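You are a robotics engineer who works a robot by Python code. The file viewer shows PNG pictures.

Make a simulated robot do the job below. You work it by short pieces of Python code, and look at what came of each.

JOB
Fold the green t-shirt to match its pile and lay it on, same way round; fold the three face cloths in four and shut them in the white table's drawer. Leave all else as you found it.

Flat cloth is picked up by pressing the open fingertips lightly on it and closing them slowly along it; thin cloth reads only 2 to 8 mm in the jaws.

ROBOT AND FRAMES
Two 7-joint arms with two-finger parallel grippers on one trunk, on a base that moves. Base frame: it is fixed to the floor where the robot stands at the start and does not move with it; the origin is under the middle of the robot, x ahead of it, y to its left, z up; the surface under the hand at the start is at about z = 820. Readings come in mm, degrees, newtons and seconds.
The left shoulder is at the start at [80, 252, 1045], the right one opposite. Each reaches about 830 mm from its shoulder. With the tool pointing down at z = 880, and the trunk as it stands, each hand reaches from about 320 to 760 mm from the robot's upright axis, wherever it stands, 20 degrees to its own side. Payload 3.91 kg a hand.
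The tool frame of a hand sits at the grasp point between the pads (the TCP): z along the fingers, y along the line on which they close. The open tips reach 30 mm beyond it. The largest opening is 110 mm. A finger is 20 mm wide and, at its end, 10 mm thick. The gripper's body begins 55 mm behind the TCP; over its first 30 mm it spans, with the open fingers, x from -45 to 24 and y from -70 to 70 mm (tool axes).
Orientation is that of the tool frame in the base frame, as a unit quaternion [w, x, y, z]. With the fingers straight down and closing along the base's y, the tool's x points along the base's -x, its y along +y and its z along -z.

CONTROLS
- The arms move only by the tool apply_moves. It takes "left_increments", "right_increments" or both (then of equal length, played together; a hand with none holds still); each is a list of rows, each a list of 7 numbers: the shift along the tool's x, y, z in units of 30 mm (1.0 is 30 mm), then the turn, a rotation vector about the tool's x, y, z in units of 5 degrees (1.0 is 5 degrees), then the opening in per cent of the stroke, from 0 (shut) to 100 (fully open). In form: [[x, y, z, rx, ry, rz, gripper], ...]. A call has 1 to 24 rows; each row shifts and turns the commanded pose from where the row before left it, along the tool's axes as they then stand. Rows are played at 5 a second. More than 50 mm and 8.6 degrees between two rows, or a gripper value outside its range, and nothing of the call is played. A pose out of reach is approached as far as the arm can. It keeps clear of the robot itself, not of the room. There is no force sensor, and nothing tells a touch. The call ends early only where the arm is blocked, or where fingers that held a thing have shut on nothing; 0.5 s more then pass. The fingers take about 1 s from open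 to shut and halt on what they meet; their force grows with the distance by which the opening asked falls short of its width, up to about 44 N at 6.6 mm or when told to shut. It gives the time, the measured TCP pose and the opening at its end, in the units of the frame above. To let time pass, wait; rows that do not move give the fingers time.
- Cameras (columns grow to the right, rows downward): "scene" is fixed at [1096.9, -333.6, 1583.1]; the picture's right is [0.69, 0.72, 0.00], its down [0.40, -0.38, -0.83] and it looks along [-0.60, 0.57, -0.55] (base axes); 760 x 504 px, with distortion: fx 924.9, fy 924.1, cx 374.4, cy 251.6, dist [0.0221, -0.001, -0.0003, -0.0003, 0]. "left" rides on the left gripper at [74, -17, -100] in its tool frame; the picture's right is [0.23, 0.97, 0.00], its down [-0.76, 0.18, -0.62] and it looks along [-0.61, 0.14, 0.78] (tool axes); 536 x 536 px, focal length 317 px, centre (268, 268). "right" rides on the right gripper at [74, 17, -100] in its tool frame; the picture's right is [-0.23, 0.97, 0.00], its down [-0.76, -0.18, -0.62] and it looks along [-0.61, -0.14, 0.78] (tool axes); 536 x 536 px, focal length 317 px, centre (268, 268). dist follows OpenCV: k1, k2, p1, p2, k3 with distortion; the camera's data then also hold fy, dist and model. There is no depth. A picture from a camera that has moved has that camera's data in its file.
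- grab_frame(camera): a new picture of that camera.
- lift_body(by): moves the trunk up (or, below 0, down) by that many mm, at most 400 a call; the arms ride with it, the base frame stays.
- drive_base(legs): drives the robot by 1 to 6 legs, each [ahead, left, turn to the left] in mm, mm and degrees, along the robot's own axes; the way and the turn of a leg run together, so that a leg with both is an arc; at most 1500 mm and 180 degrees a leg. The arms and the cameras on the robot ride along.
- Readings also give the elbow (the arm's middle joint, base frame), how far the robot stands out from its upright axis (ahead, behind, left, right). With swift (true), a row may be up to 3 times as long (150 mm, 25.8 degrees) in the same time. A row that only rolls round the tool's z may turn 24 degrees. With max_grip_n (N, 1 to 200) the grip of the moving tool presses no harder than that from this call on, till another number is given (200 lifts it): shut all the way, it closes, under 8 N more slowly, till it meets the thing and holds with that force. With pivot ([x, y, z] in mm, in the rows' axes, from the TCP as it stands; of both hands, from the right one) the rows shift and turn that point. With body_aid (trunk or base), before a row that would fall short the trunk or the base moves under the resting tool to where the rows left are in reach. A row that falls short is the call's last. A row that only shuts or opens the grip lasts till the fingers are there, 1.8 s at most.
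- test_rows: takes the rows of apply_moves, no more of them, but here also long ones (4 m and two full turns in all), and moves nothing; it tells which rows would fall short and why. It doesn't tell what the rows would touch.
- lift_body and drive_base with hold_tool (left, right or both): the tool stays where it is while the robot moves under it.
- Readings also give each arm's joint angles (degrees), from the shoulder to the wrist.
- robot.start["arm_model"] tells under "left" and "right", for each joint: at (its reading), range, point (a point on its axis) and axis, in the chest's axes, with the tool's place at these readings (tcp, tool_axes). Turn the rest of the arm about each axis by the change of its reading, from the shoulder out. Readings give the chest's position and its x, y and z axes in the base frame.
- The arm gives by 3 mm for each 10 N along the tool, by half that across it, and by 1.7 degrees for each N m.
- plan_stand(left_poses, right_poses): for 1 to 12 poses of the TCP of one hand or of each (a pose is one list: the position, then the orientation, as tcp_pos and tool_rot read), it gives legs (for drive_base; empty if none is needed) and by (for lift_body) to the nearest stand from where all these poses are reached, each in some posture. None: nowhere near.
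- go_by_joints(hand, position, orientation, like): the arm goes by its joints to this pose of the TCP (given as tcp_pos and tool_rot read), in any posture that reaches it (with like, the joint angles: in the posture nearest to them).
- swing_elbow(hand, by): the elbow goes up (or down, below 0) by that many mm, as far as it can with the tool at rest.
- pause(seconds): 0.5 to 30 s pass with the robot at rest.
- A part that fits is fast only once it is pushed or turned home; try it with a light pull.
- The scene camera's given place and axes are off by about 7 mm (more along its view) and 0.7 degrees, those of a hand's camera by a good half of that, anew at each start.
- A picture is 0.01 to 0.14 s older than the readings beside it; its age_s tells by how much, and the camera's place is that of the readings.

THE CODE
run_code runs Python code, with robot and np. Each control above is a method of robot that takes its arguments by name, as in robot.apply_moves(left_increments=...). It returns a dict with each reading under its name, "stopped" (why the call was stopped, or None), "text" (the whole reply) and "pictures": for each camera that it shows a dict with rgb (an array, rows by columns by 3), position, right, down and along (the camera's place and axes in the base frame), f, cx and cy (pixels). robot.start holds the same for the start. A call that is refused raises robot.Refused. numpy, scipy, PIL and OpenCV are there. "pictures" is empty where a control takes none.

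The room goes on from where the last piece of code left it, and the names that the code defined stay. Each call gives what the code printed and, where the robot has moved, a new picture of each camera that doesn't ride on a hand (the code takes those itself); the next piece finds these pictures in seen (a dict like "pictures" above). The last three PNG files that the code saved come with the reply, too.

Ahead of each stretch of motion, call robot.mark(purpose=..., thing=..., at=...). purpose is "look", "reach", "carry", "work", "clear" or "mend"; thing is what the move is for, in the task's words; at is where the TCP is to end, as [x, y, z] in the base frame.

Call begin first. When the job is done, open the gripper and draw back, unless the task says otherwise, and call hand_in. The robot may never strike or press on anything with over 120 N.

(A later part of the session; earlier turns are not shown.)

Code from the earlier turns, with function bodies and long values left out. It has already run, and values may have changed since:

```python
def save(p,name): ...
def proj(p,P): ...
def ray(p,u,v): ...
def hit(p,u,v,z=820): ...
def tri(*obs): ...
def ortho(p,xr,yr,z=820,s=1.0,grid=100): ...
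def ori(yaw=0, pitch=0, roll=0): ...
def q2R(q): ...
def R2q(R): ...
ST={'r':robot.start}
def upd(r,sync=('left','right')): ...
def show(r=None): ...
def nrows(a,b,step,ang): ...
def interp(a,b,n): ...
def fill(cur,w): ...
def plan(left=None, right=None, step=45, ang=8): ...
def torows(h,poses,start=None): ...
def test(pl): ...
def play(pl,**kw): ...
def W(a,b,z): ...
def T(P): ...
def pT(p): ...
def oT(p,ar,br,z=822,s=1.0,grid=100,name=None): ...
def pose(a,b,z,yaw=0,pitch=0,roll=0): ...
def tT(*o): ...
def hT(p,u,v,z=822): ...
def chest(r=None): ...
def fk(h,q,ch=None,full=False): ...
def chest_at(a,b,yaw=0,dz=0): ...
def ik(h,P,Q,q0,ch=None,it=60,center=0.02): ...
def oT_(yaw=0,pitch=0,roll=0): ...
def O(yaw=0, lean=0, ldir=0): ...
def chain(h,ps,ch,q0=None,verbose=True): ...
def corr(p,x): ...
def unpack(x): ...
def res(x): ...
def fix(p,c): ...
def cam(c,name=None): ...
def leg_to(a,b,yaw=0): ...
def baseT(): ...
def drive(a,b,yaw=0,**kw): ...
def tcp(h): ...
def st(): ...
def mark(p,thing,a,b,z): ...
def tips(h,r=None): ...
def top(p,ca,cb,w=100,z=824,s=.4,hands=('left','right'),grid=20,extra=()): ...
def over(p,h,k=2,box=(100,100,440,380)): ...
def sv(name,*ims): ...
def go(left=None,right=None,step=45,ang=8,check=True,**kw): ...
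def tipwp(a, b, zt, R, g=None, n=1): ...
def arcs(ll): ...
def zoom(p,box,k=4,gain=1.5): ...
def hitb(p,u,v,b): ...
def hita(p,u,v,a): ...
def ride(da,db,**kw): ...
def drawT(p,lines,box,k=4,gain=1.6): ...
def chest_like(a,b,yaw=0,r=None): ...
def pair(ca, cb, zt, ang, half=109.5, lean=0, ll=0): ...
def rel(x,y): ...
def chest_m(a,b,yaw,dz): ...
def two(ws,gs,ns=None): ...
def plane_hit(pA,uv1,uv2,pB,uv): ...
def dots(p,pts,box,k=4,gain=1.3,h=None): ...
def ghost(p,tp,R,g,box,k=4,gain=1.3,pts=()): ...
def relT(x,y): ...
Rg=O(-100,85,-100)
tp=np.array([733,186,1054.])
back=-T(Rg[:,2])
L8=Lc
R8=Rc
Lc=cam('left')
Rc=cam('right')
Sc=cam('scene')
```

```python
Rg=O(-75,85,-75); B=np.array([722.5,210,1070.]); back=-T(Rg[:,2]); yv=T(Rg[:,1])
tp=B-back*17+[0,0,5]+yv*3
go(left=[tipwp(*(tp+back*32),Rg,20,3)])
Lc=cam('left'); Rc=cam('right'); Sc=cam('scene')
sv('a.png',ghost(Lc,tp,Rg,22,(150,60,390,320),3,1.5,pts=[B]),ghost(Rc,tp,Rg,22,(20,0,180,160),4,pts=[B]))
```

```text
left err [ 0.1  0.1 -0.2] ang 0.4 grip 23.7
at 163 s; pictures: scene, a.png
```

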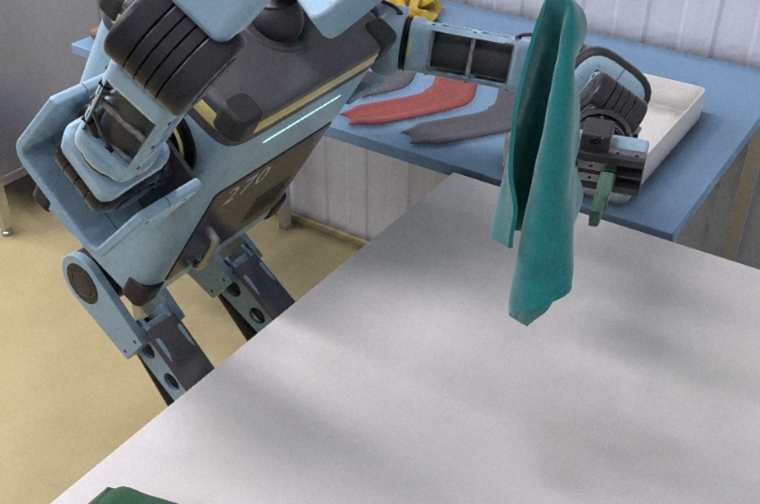

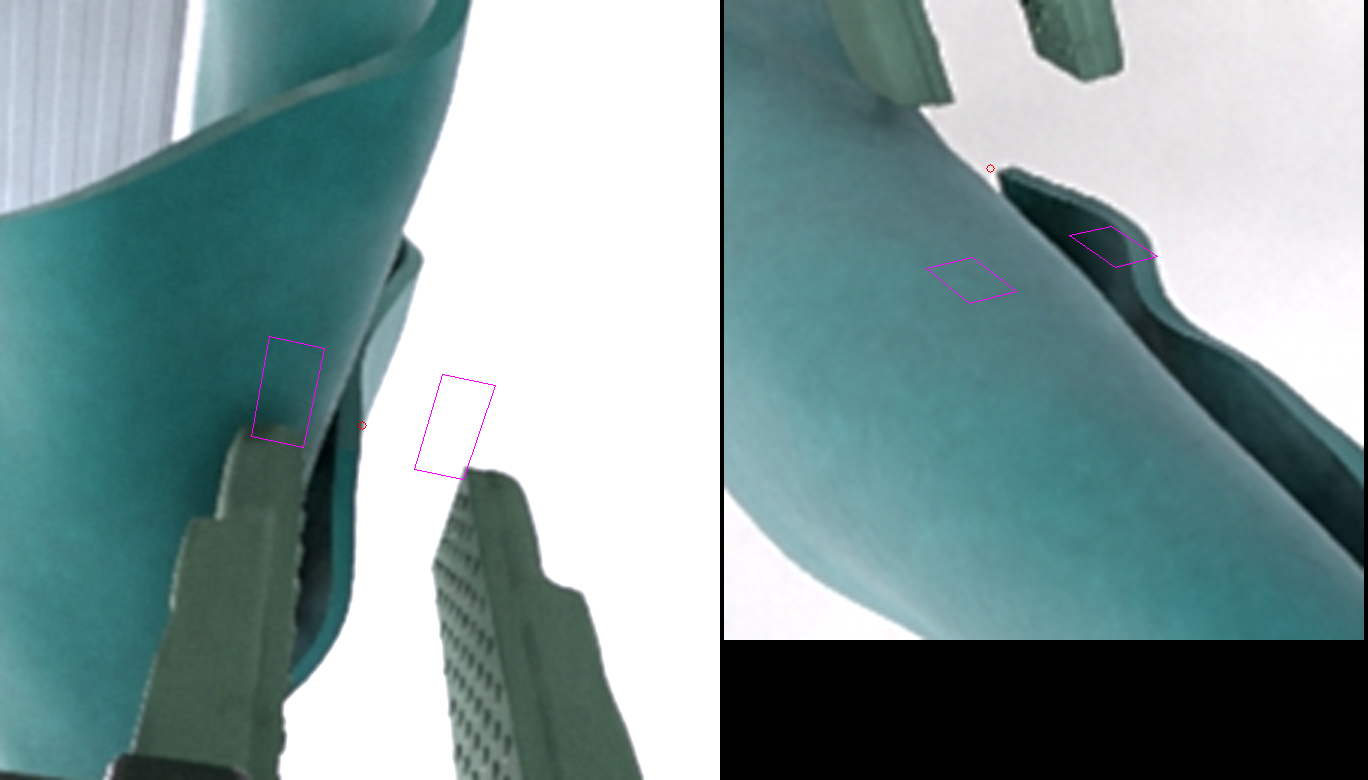

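```python
print(tT((Lc,269.5,178),(Rc,91,43)), tT((Lc,268,186),(Rc,91,43)))
print([T(f).round(0).tolist() for f in tips('left')])
sv('a.png',zoom(Lc,(200,110,330,300),5,1.8),dots(Rc,[tuple(T(x)) for f in tips('left') for x in f],(20,0,180,160),5))
```

```text
(array([ 725.3,  206.5, 1061.2]), array([4.6, 4.6])) (array([ 724.5,  207.2, 1064.9]), array([3.9, 3.9]))
[[[711.0, 221.0, 1086.0], [710.0, 223.0, 1066.0], [701.0, 220.0, 1066.0], [701.0, 219.0, 1086.0]], [[734.0, 228.0, 1086.0], [733.0, 229.0, 1066.0], [743.0, 232.0, 1066.0], [743.0, 230.0, 1086.0]]]
at 163 s; pictures: a.png
```

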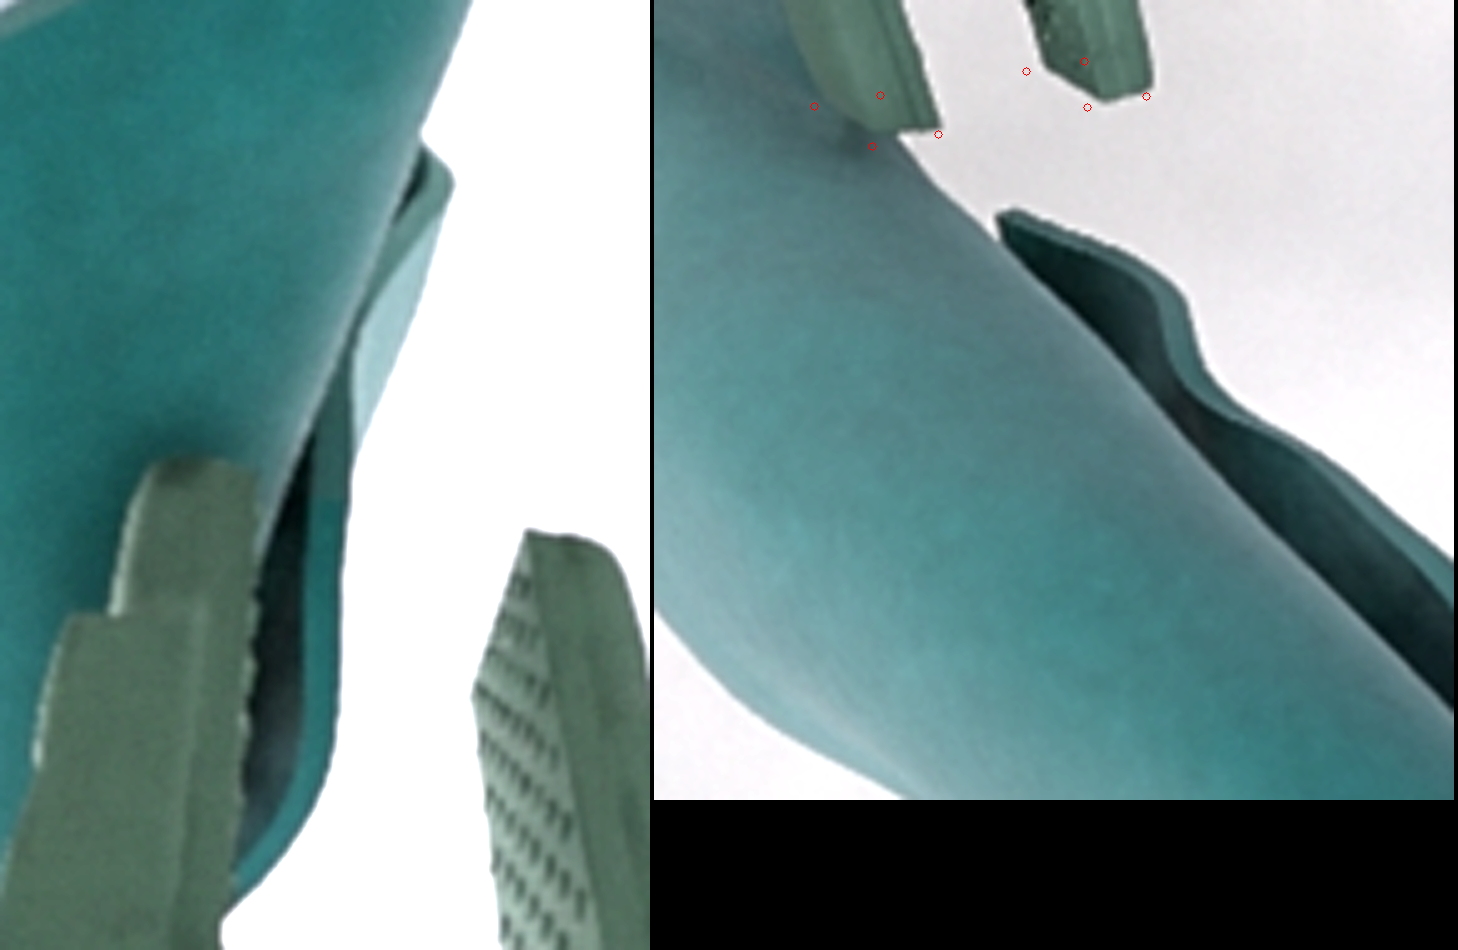

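```python
mark('work','teal face cloth',640,95,1290)
go(right=[tipwp(680,150,1305,O(-80,25,10),0),tipwp(650,120,1275,O(-90,55,90),0)],step=25,ang=7); st()
robot.pause(seconds=1.0)
Lc=cam('left'); Rc=cam('right'); Sc=cam('scene')
sv('a.png',zoom(Lc,(0,0,400,340),2,1.3),zoom(Sc,(380,0,640,400),2,1.5)); sv('b.png',zoom(Rc,(0,0,536,380),1,1.3))
```

```text
right err [-0.4 -0.7  0.6] ang 0.3 grip 2.7
left [ 714.1  254.1 1078.8] grip 23.7 J [116.0, 23.0, -71.0, 87.0, 115.0, -25.0, -32.0] elb [ 498.  684. 1016.]
right [ 649.5   94.9 1292.8] grip 2.7 J [146.0, 34.0, -53.0, 52.0, -53.0, 107.0, -40.0] elb [ 446.  -90. 1172.]
base (array([104.8, 322.8]), 0.0) t 166.1 trunk [-306.0, 208.0]
at 169 s; pictures: scene, a.png, b.png
```

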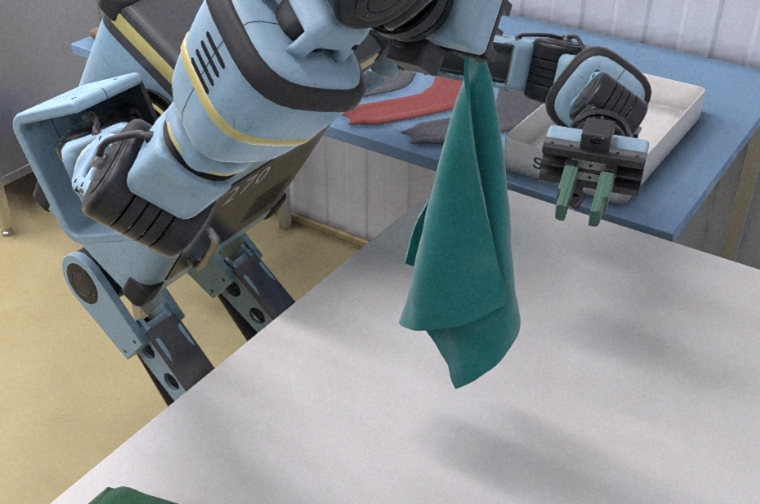

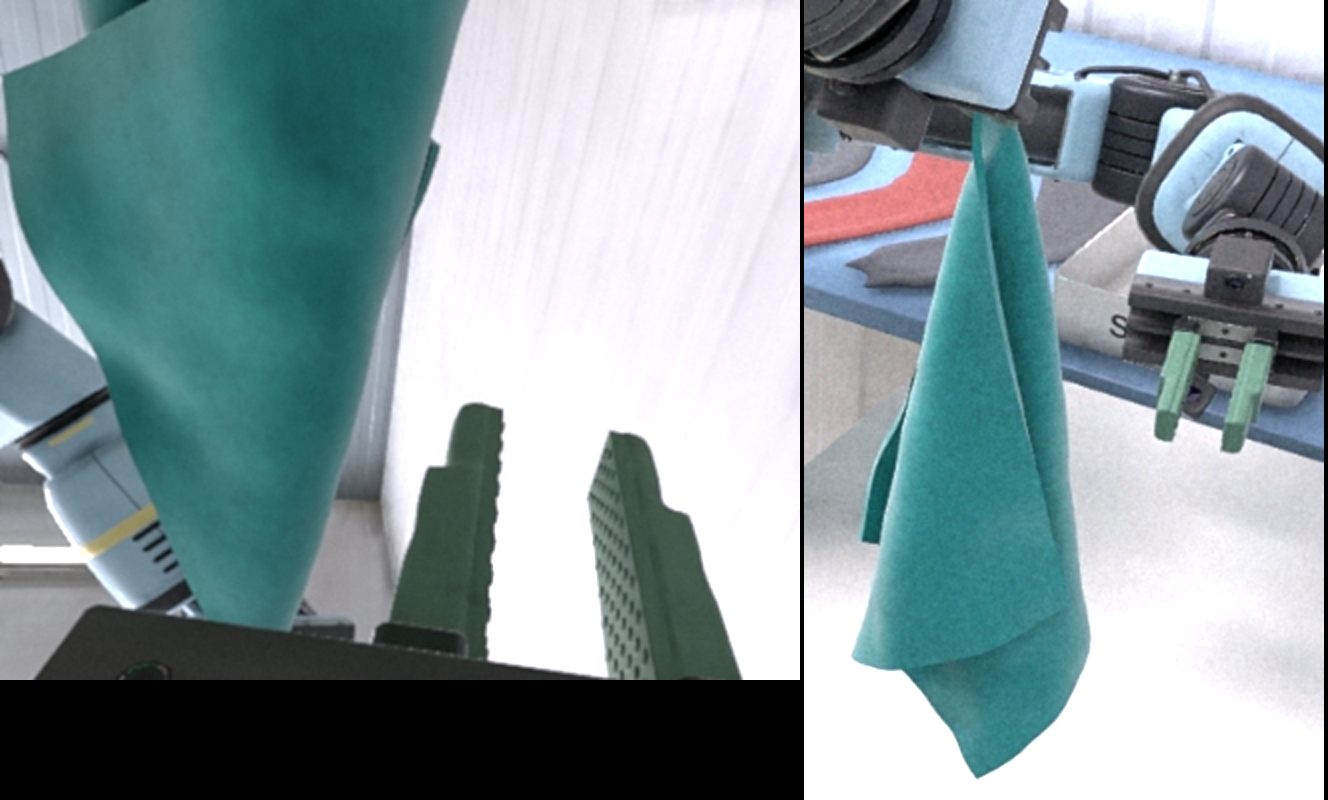

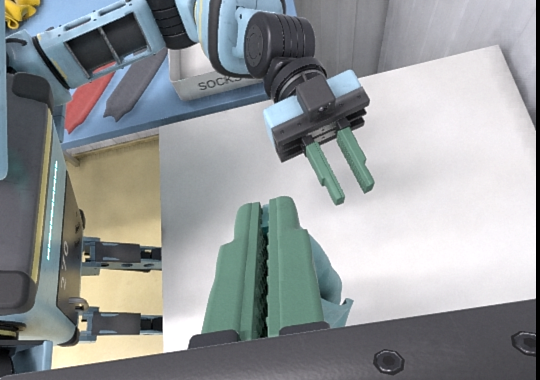

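```python
print('B',tT((Lc,218,70),(Sc,510.5,306.5),(Rc,351,300)))
print('D',tT((Lc,2,37),(Sc,406,264)),tT((Lc,2,37),(Sc,409,270)),tT((Lc,2,37),(Sc,404,327)))
sv('a.png',zoom(Sc,(385,180,535,400),4,1.6),zoom(Rc,(270,210,380,340),6,1.3))
```

```text
B (array([ 704.7,  115.6, 1022.5]), array([1.5, 2.2, 1. ]))
D (array([ 588.4,  108.1, 1032.1]), array([1.2, 1.2])) (array([ 590.7,  108. , 1029.5]), array([4.7, 4.7])) (array([ 597.5,   68.3, 1014.1]), array([30.7, 30.7]))
at 169 s; pictures: a.png
```

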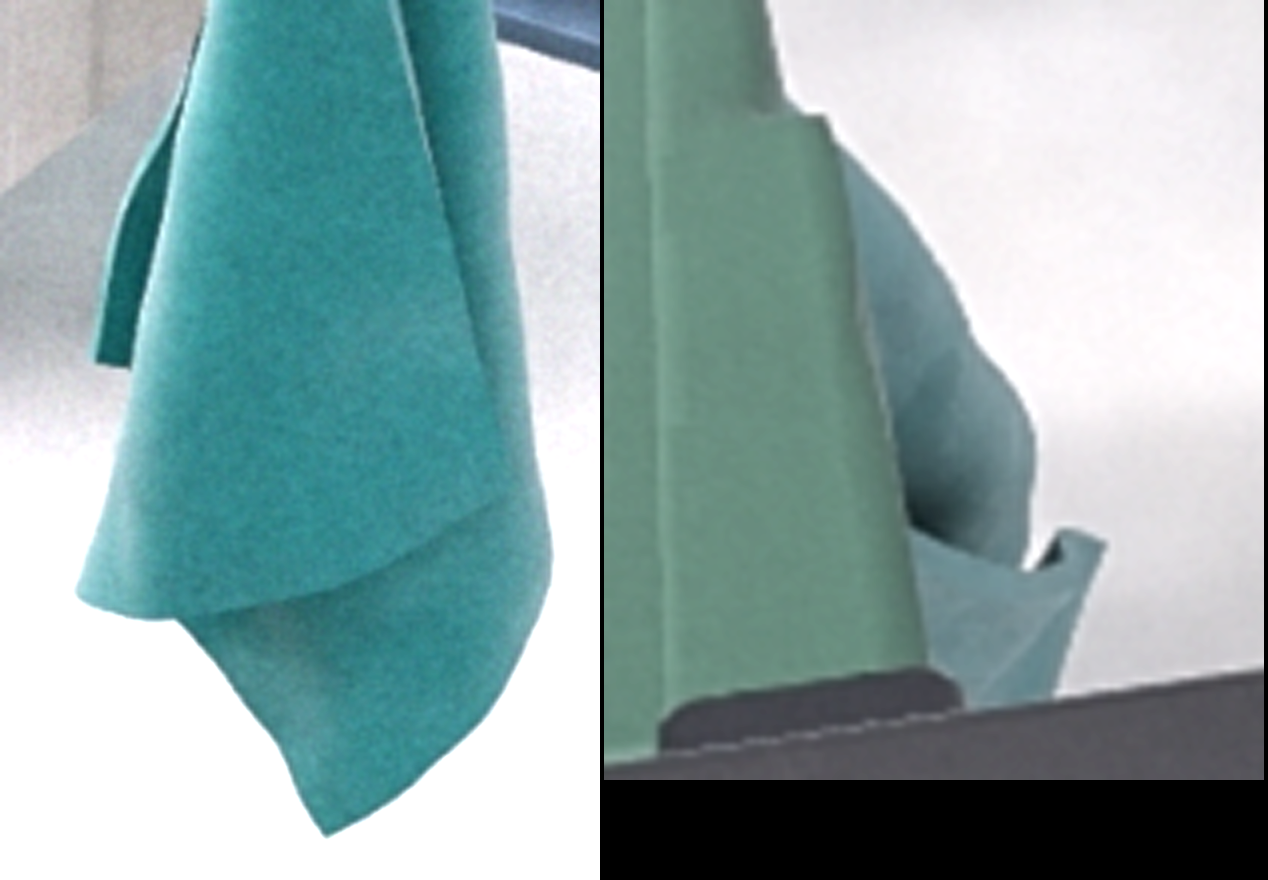

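```python
mark('reach','teal face cloth',600,235,1040)
Rg=O(-58,85,-58)
Rw=[tipwp(650-10*f,120+25*f,1275,O(-90-80*f,55,90-80*f),0) for f in np.linspace(0,1,5)[1:]]
Lw=[tipwp(722+(572-722)*f,225+(278-225)*f**.6,1076-36*f,O(-75+17*f,85,-75+17*f),26) for f in np.linspace(0,1,5)[1:]]
go(Lw,Rw,ang=7); st()
robot.pause(seconds=1.0)
Lc=cam('left'); Rc=cam('right'); Sc=cam('scene')
sv('a.png',zoom(Lc,(100,0,450,340),2,1.3),zoom(Sc,(380,0,640,400),2,1.5)); sv('b.png',zoom(Rc,(0,0,536,380),1,1.3))
```

```text
left err [ 0.5 -0.  -0.7] ang 0.2 grip 29.7
right err [ 0.2 -0.4  0.1] ang 0.2 grip 2.7
left [ 556.6  303.2 1041.9] grip 29.7 J [162.0, 31.0, -127.0, 136.0, 159.0, 40.0, -44.0] elb [ 426.  729. 1216.]
right [ 615.9  140.3 1292.3] grip 2.7 J [158.0, 40.0, -66.0, 101.0, -99.0, 96.0, 51.0] elb [ 402. -120. 1207.]
base (array([104.8, 322.8]), 0.0) t 172.8 trunk [-306.0, 208.0]
at 176 s; pictures: scene, a.png, b.png
```

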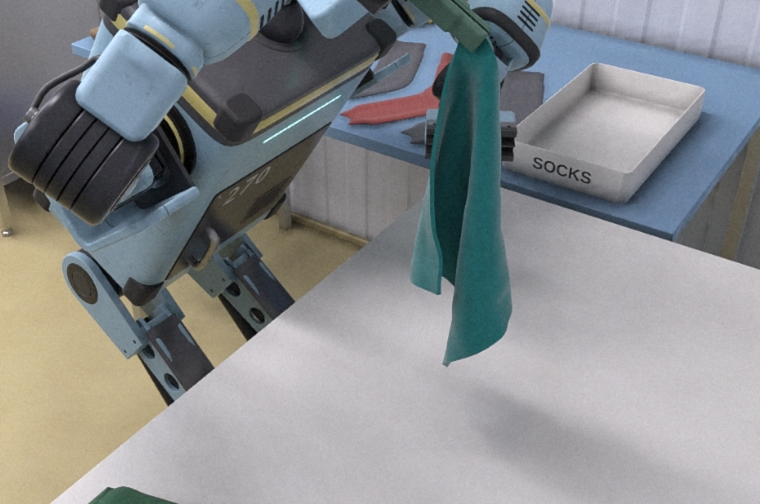

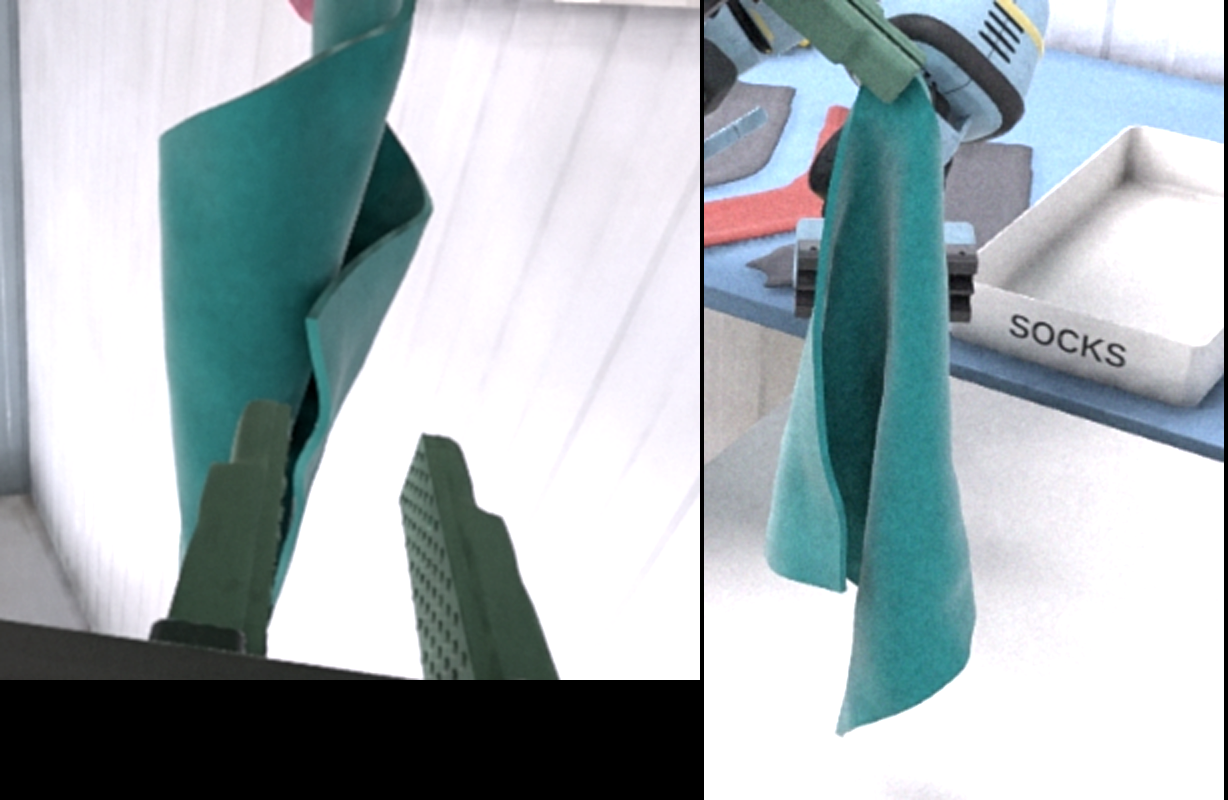

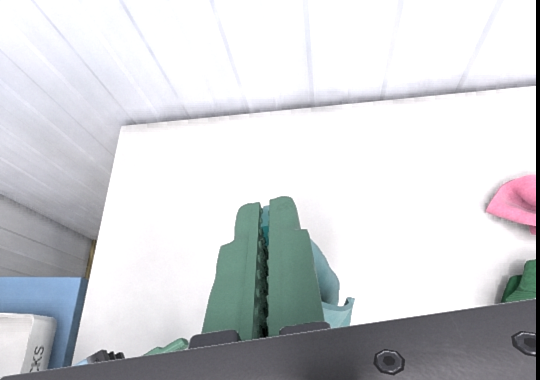

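```python
Dp=np.array([617.4,204,1032.]); d=ray(Lc,256.5,159.5); X=Lc['position']+d*((W(*Dp)-Lc['position'])@d); D=T(X); print(D,proj(Lc,W(*Dp))[0])
Rg=O(-60,85,-60); back=-T(Rg[:,2])
tp=D-back*22+[0,0,4]
sv('a.png',ghost(Lc,tp,Rg,28,(150,60,390,320),3,1.5,pts=[D,Dp]))
Lw=[tipwp(*(tp+back*40),Rg,26),tipwp(*tp,Rg,26,3)]
t=test(plan(Lw+[tipwp(610,330,1130,O(-75,45,-75),0),tipwp(600,440,1150,O(-90,5,-90),0)],[(None,None,0),(None,None,0),tipwp(620,160,1220,O(-220,30,30),0),tipwp(600,180,1150,O(-270,10,90),0)]))
```

```text
[ 608.94114221  198.57339322 1032.94343448] [270.90594511 161.36739672]
left hand would fall short: row 9, 10, 11, 12, 13 (row 9: joint 1, 5 at its end (1 is at the shoulder); short by 24.0 mm and 5.0 degrees; another posture of the arm reaches the last pose; with body_aid the robot looks for a place from which the rows are in reach)
at 177 s; pictures: scene, a.png
```

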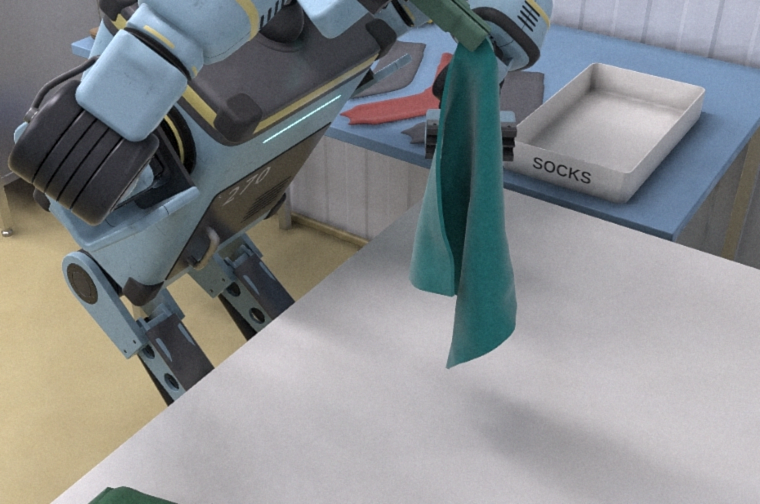

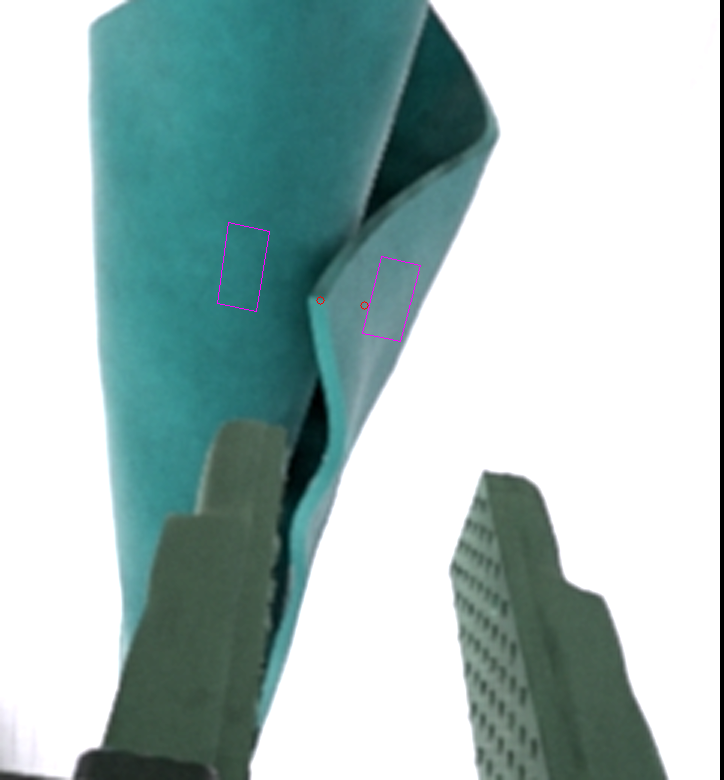

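```python
for mid,a2 in[(tipwp(660,250,1060,O(-90,80,-90),0),640),(tipwp(640,250,1070,O(-95,75,-95),0),620),(tipwp(680,240,1050,O(-85,85,-85),0),650)]:
    t=test(plan(Lw+[mid,tipwp(a2,350,1120,O(-90,45,-90),0),tipwp(600,440,1150,O(-90,5,-90),0)],[(None,None,0),(None,None,0),tipwp(650,150,1255,O(-190,45,0),0),tipwp(630,160,1200,O(-230,25,40),0),tipwp(600,180,1150,O(-270,10,90),0)]))
robot.pause(seconds=4.0)
import time
for i in range(4):
    Lc=cam('left'); m=(Lc['rgb'][150:170,200:330,1].astype(int)-Lc['rgb'][150:170,200:330,0]>25); print(np.where(m.any(0))[0].max()+200)
sv('a.png',ghost(Lc,tp,Rg,28,(150,60,390,320),3,1.5,pts=[D,Dp]))
```

```text
every row is in reach
every row is in reach
every row is in reach
294
287
294
287
at 181 s; pictures: scene, a.png
```

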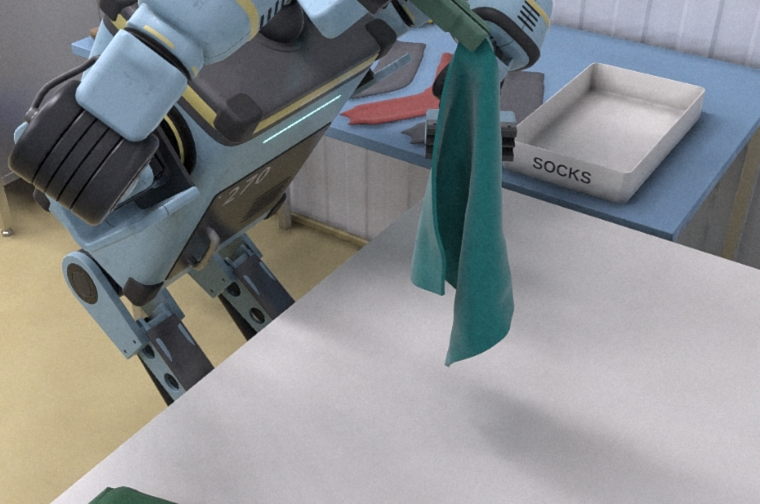

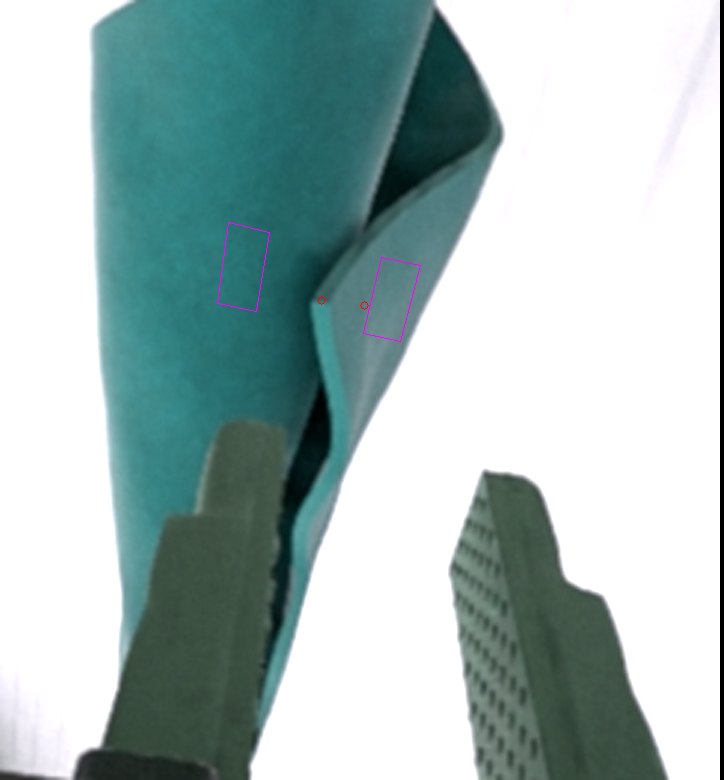

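```python
yv=T(Rg[:,1]); tp=D-back*20+[0,0,4]+yv*6
go(left=[tipwp(*(tp+back*40),Rg,26),tipwp(*tp,Rg,26,3)])
Lc=cam('left'); sv('a.png',ghost(Lc,tp,Rg,28,(150,60,390,320),3,1.5,pts=[D,Dp]))
```

```text
left err [-0.   0.4 -0.8] ang 0.1 grip 29.7
at 183 s; pictures: scene, a.png
```

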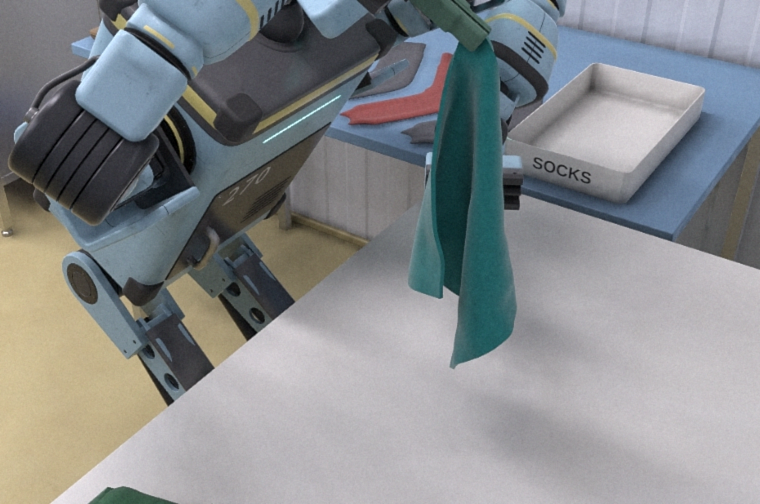

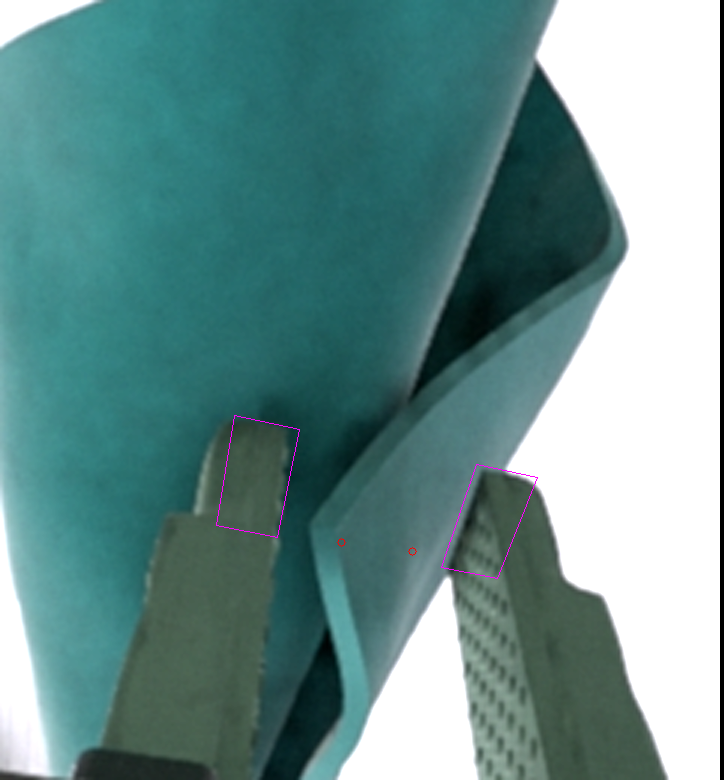

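```python
go(left=[(None,None,0,5)])
if 1<ST['r']['left_grip_width']<4.5:
    mark('work','teal face cloth',600,440,1180)
    go([tipwp(660,250,1060,O(-90,80,-90),0),tipwp(640,360,1120,O(-90,45,-90),0),tipwp(600,440,1150,O(-90,8,-90),0)],
       [tipwp(650,160,1255,O(-190,45,0),0),tipwp(630,180,1200,O(-230,25,40),0),tipwp(600,208,1150,O(-270,8,90),0)],step=30,ang=7); st()
Lc=cam('left'); Rc=cam('right'); Sc=cam('scene')
sv('b.png',zoom(Lc,(0,0,536,380),1,1.2),zoom(Rc,(0,0,536,380),1,1.2))
```

```text
left err [ 0.1  0.2 -0.5] ang 0.1 grip 2.7
left err [-0.3  0.6 -0.2] ang 0.1 grip 2.7
right err [ 0.3 -0.5 -0.4] ang 0.3 grip 2.7
left [ 599.9  444.9 1179.5] grip 2.7 J [160.0, 25.0, -88.0, 77.0, 124.0, -107.0, -30.0] elb [ 435.  693. 1231.]
right [ 600.2  203.3 1179.3] grip 2.7 J [155.0, 26.0, -80.0, 78.0, -60.0, 110.0, 152.0] elb [ 448.  -43. 1214.]
base (array([104.7, 322.8]), 0.0) t 190.4 trunk [-306.0, 208.0]
at 192 s; pictures: scene, b.png
```

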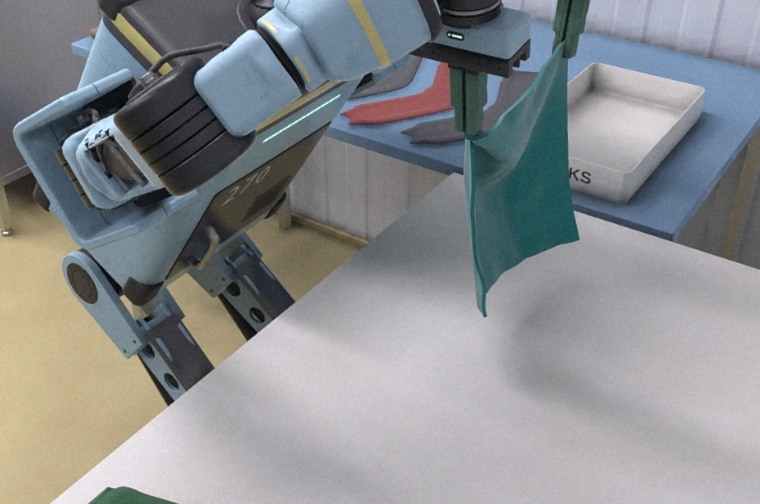

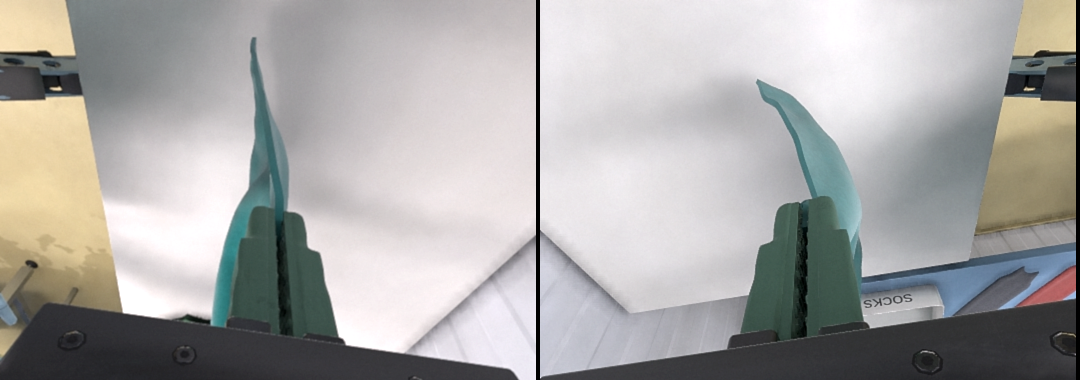

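```python
print(tT((Sc,486,317),(Rc,218,80)),tT((Sc,579,240),(Lc,253,38)))
sv('a.png',zoom(Sc,(430,0,610,330),3,1.5))
```

```text
(array([640.1, 206. , 919.7]), array([0.7, 0.7])) (array([605.8, 470.4, 878.5]), array([37.9, 37.9]))
at 192 s; pictures: a.png
```

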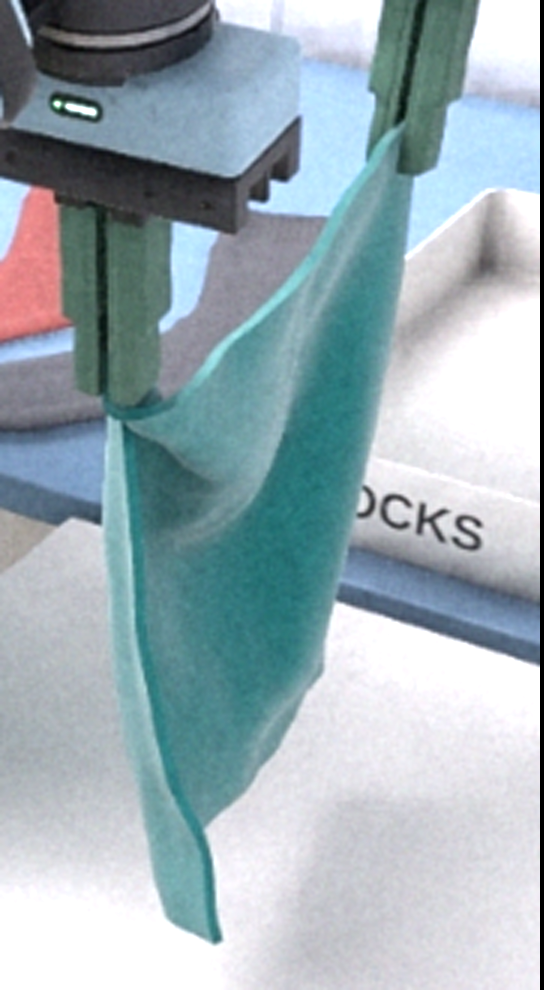

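```python
def both(a,cb,zt,half,lean=0,inl=8,g=0,n=1,yl=-90,yr=-270,da=0):
    RL=O(0,lean,0)@O(0).T@O(yl,inl,-90); RR=O(0,lean,0)@O(0).T@O(yr,inl,90)
    return tipwp(a+da,cb+half,zt,RL,g,n),tipwp(a-da,cb-half,zt,RR,g,n)
def gob(ws,**kw): return go([w[0] for w in ws],[w[1] for w in ws],**kw)
CB=368;HF=120
gob([both(530,CB-10,1115,HF),both(512,CB,1085,HF,n=2),both(535,CB,1050,HF,n=2),both(600,CB,990,HF),both(760,CB,905,HF,inl=4)],step=30); st()
Lc=cam('left'); Rc=cam('right'); Sc=cam('scene')
sv('b.png',zoom(Lc,(0,0,536,380),1,1.2),zoom(Rc,(0,0,536,380),1,1.2))
sv('a.png',top(Sc,640,370,w=200,s=.7,z=825,grid=50,hands=()),top(Lc,640,370,w=200,s=.7,z=825,grid=50,hands=()))
```

```text
left err [ 0.5  0.7 -0.1] ang 0.4 grip 2.7
right err [ 0.3  0.  -0.4] ang 0.4 grip 2.7
left [760.6 490.7 934.8] grip 2.7 J [133.0, 20.0, -95.0, 58.0, 101.0, -92.0, -52.0] elb [ 500.  667. 1099.]
right [760.3 245.9 934.5] grip 2.7 J [132.0, 10.0, -93.0, 52.0, -79.0, 92.0, 132.0] elb [ 513.   48. 1095.]
base (array([104.8, 322.8]), 0.0) t 198.3 trunk [-306.0, 208.0]
at 198 s; pictures: scene, b.png, a.png
```

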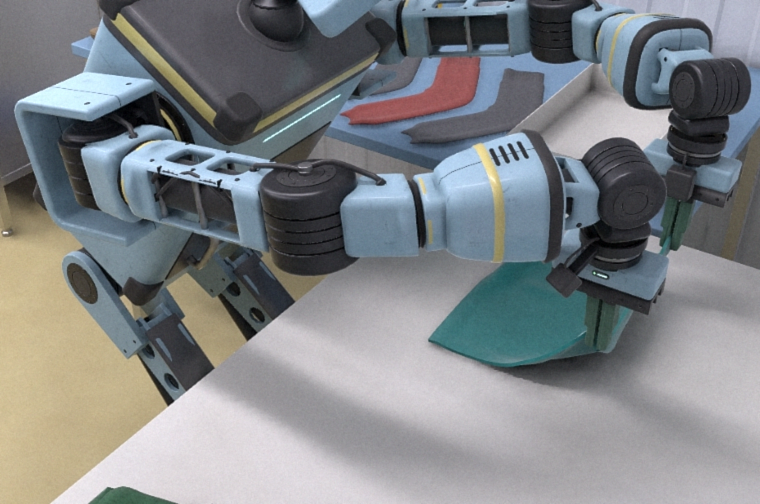

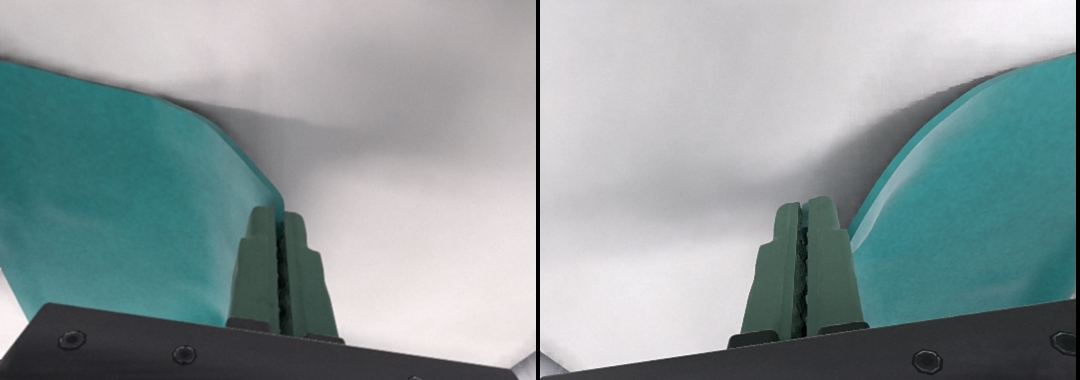

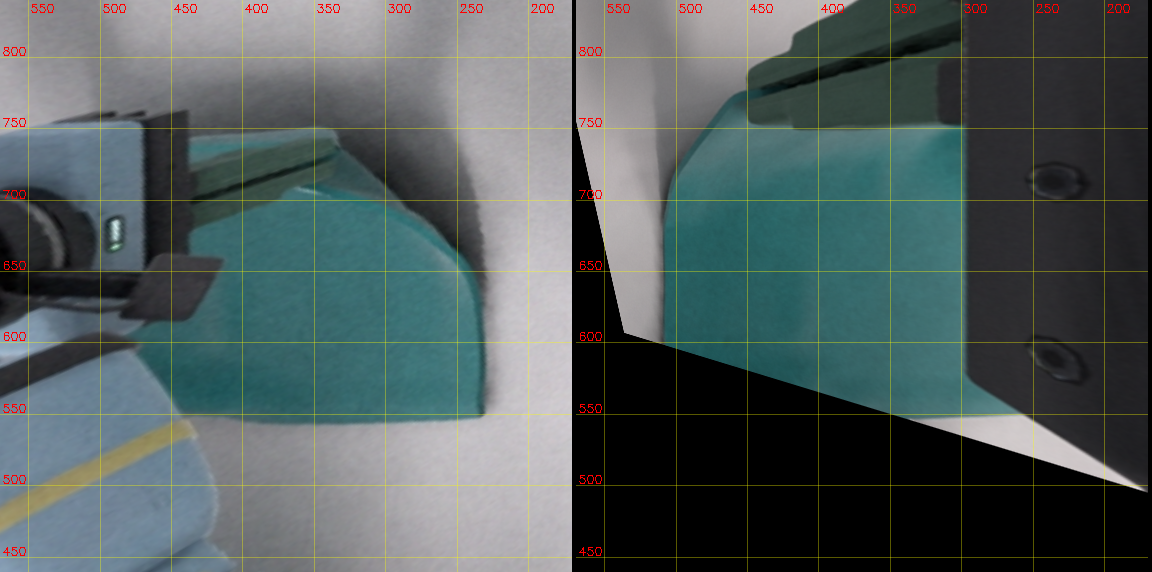

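```python
CB=371;HF=123
ws=[both(725,CB-2,935,121,5,4),both(675,CB,940,122,14,4),both(620,CB,918,HF,24,4),both(580,CB,878,HF,34,3),both(567,CB,848,HF,40,2,n=2,da=2)]
gob(ws,step=30); st()
Lc=cam('left'); Rc=cam('right'); Sc=cam('scene')
sv('b.png',zoom(Lc,(0,0,536,380),1,1.2),zoom(Rc,(0,0,536,380),1,1.2))
sv('a.png',top(Lc,600,470,w=100,z=827),top(Rc,600,270,w=100,z=827))
```

```text
left err [ 1.   0.5 -0.1] ang 0.2 grip 2.7
right err [ 0.6 -0.   0.2] ang 0.2 grip 2.7
left [550.8 495.3 870.9] grip 2.7 J [134.0, 47.0, -108.0, 143.0, 46.0, -82.0, 11.0] elb [ 426.  804. 1081.]
right [546.4 246.8 871.2] grip 2.7 J [92.0, 25.0, -68.0, 136.0, -149.0, 115.0, 173.0] elb [460. -40. 893.]
base (array([104.8, 322.8]), 0.0) t 201.5 trunk [-306.0, 208.0]
at 201 s; pictures: scene, b.png, a.png
```

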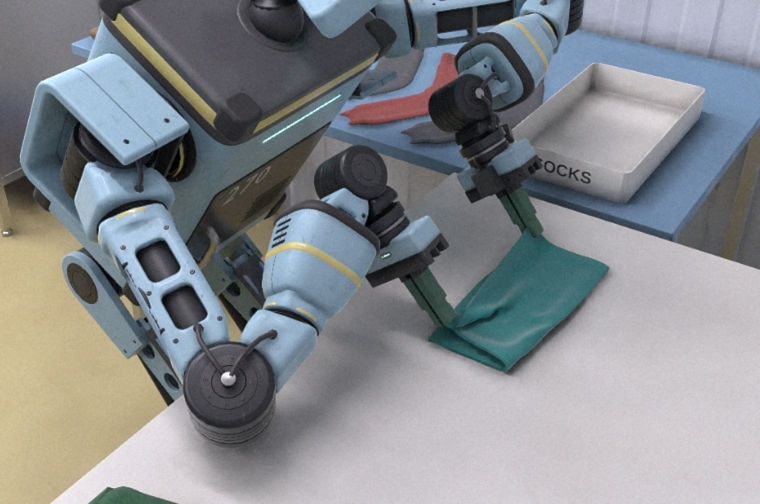

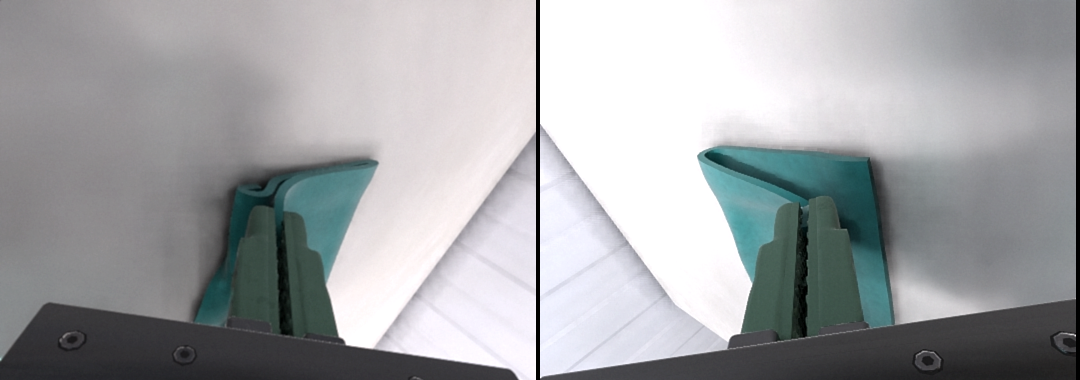

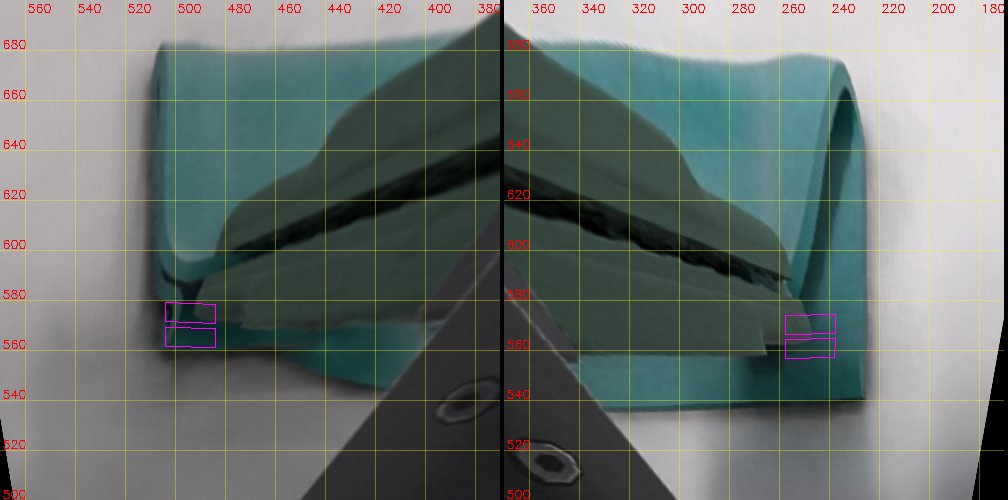

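```python
sv('a.png',zoom(Lc,(180,130,400,340),4,1.5),zoom(Sc,(410,220,620,390),4,1.5))
for ws in [[(W(562,248,845),38),(W(552,246,850),33),(W(535,246,900),20)]]:
    chain('right',[both(T(p)[0],CB,p[2],HF,l,2)[1][:2] for p,l in ws],chest())
```

```text
right [544. 247. 869.] [  92.   25.  -66.  136. -147.  115.  172.] 1.8 0.3 elb [457. -41. 890.]
right [536. 247. 875.] [  92.   25.  -64.  135. -140.  115.  172.] 7.4 1.4 elb [460. -43. 896.]
right [525. 247. 928.] [ 103.   26.  -58.  128. -114.  115.  172.] 22.8 4.2 elb [481. -46. 950.]
at 201 s; pictures: a.png
```

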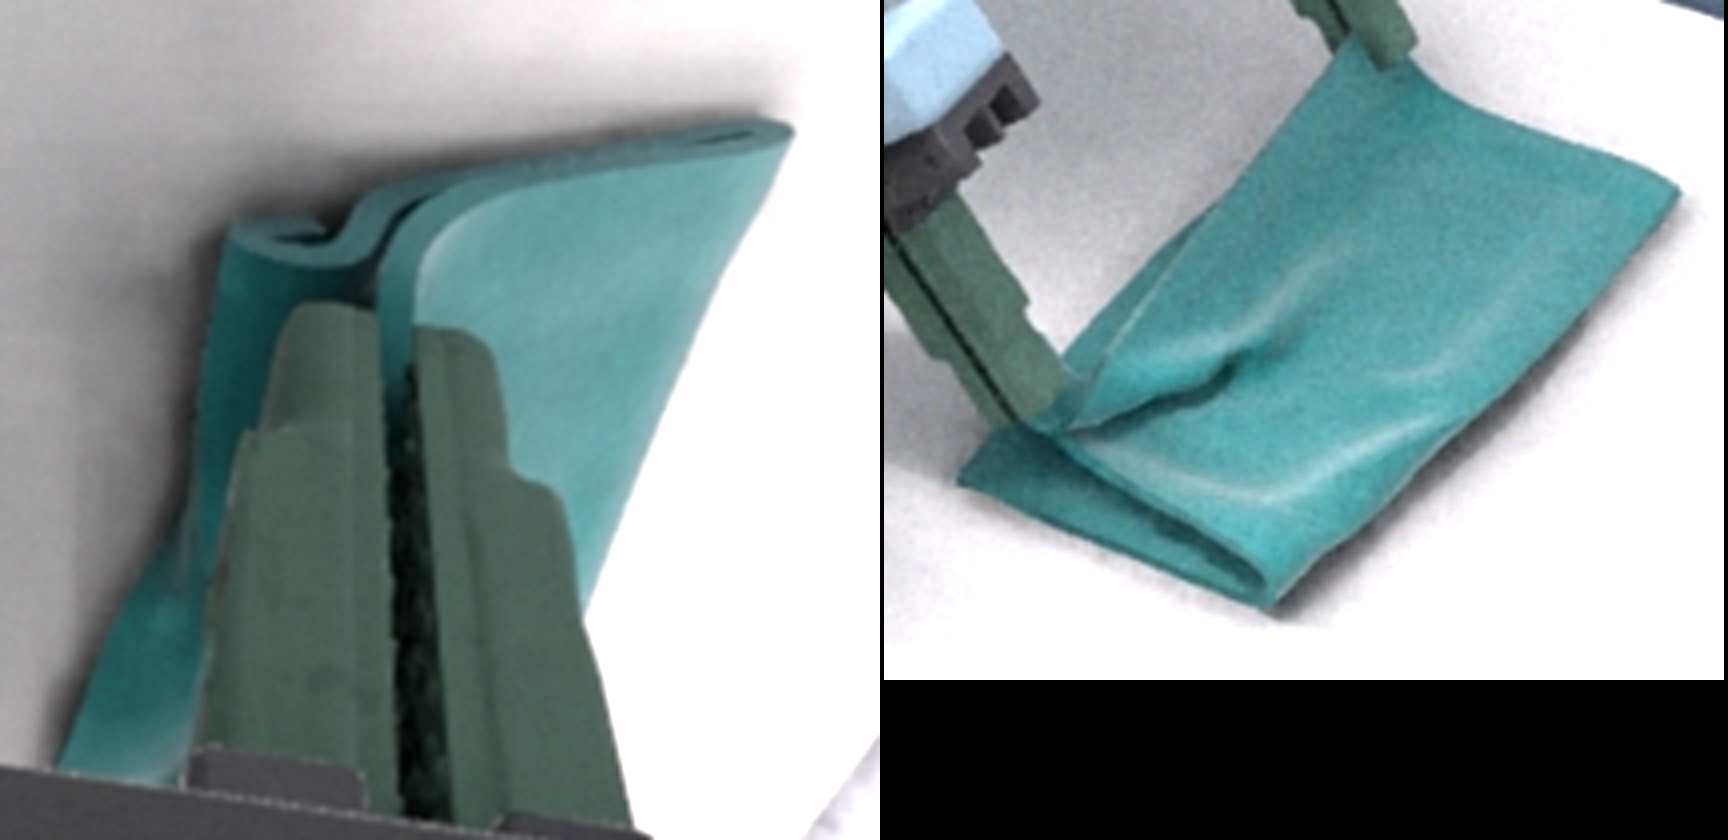

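```python
mark('clear','teal face cloth',560,250,960)
ws=[both(565,CB-1,850,HF,40,2,14,3,da=0),both(552,CB-1,868,HF,38,2,20,2,yr=-262),both(560,CB,930,HF,20,0,40,2,yr=-235)]
print(chain('right',[w[1][:2] for w in ws],chest()))
gob(ws,step=30); st()
Lc=cam('left'); Rc=cam('right'); Sc=cam('scene')
sv('b.png',zoom(Lc,(0,0,536,380),1,1.2),zoom(Rc,(0,0,536,380),1,1.2))
sv('a.png',top(Sc,610,370,w=170,s=.6,z=829,grid=50,hands=()),top(Lc,610,450,w=120,z=829,hands=()))
```

```text
right [546. 246. 873.] [  92.   25.  -67.  137. -149.  115.  172.] 1.3 0.3 elb [458. -42. 892.]
right [534. 246. 892.] [ 101.   26.  -70.  138. -138.  115.  172.] 0.9 0.2 elb [476. -45. 934.]
right [550. 248. 958.] [127.  28. -76. 123. -99. 103. 148.] 0.0 0.0 elb [ 492.  -54. 1072.]
[127.16098946  27.72032226 -76.32993417 122.87826981 -98.93343124
 102.70826472 147.6424598 ]
10 rows; left hand would fall short: row 4, 5 (row 4: joint 4 at its end (1 is at the shoulder); short by 12.0 mm and 1.0 degrees; another posture of the arm reaches the last pose; with body_aid the robot looks for a place from which the rows are in reach)
Traceback (most recent call last):
  File "code84", line 5, in <module>
    gob(ws,step=30); st()
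    ~~~^^^^^^^^^^^^
  File "code81", line 5, in gob
    def gob(ws,**kw): return go([w[0] for w in ws],[w[1] for w in ws],**kw)
                             ~~^^^^^^^^^^^^^^^^^^^^^^^^^^^^^^^^^^^^^^^^^^^^
  File "code15", line 12, in go
    print(len(list(pl.values())[0]),'rows;',t['text']); raise RuntimeError('not in reach')
                                                        ^^^^^^^^^^^^^^^^^^^^^^^^^^^^^^^^^^
RuntimeError: not in reach
at 201 s; pictures: scene
```

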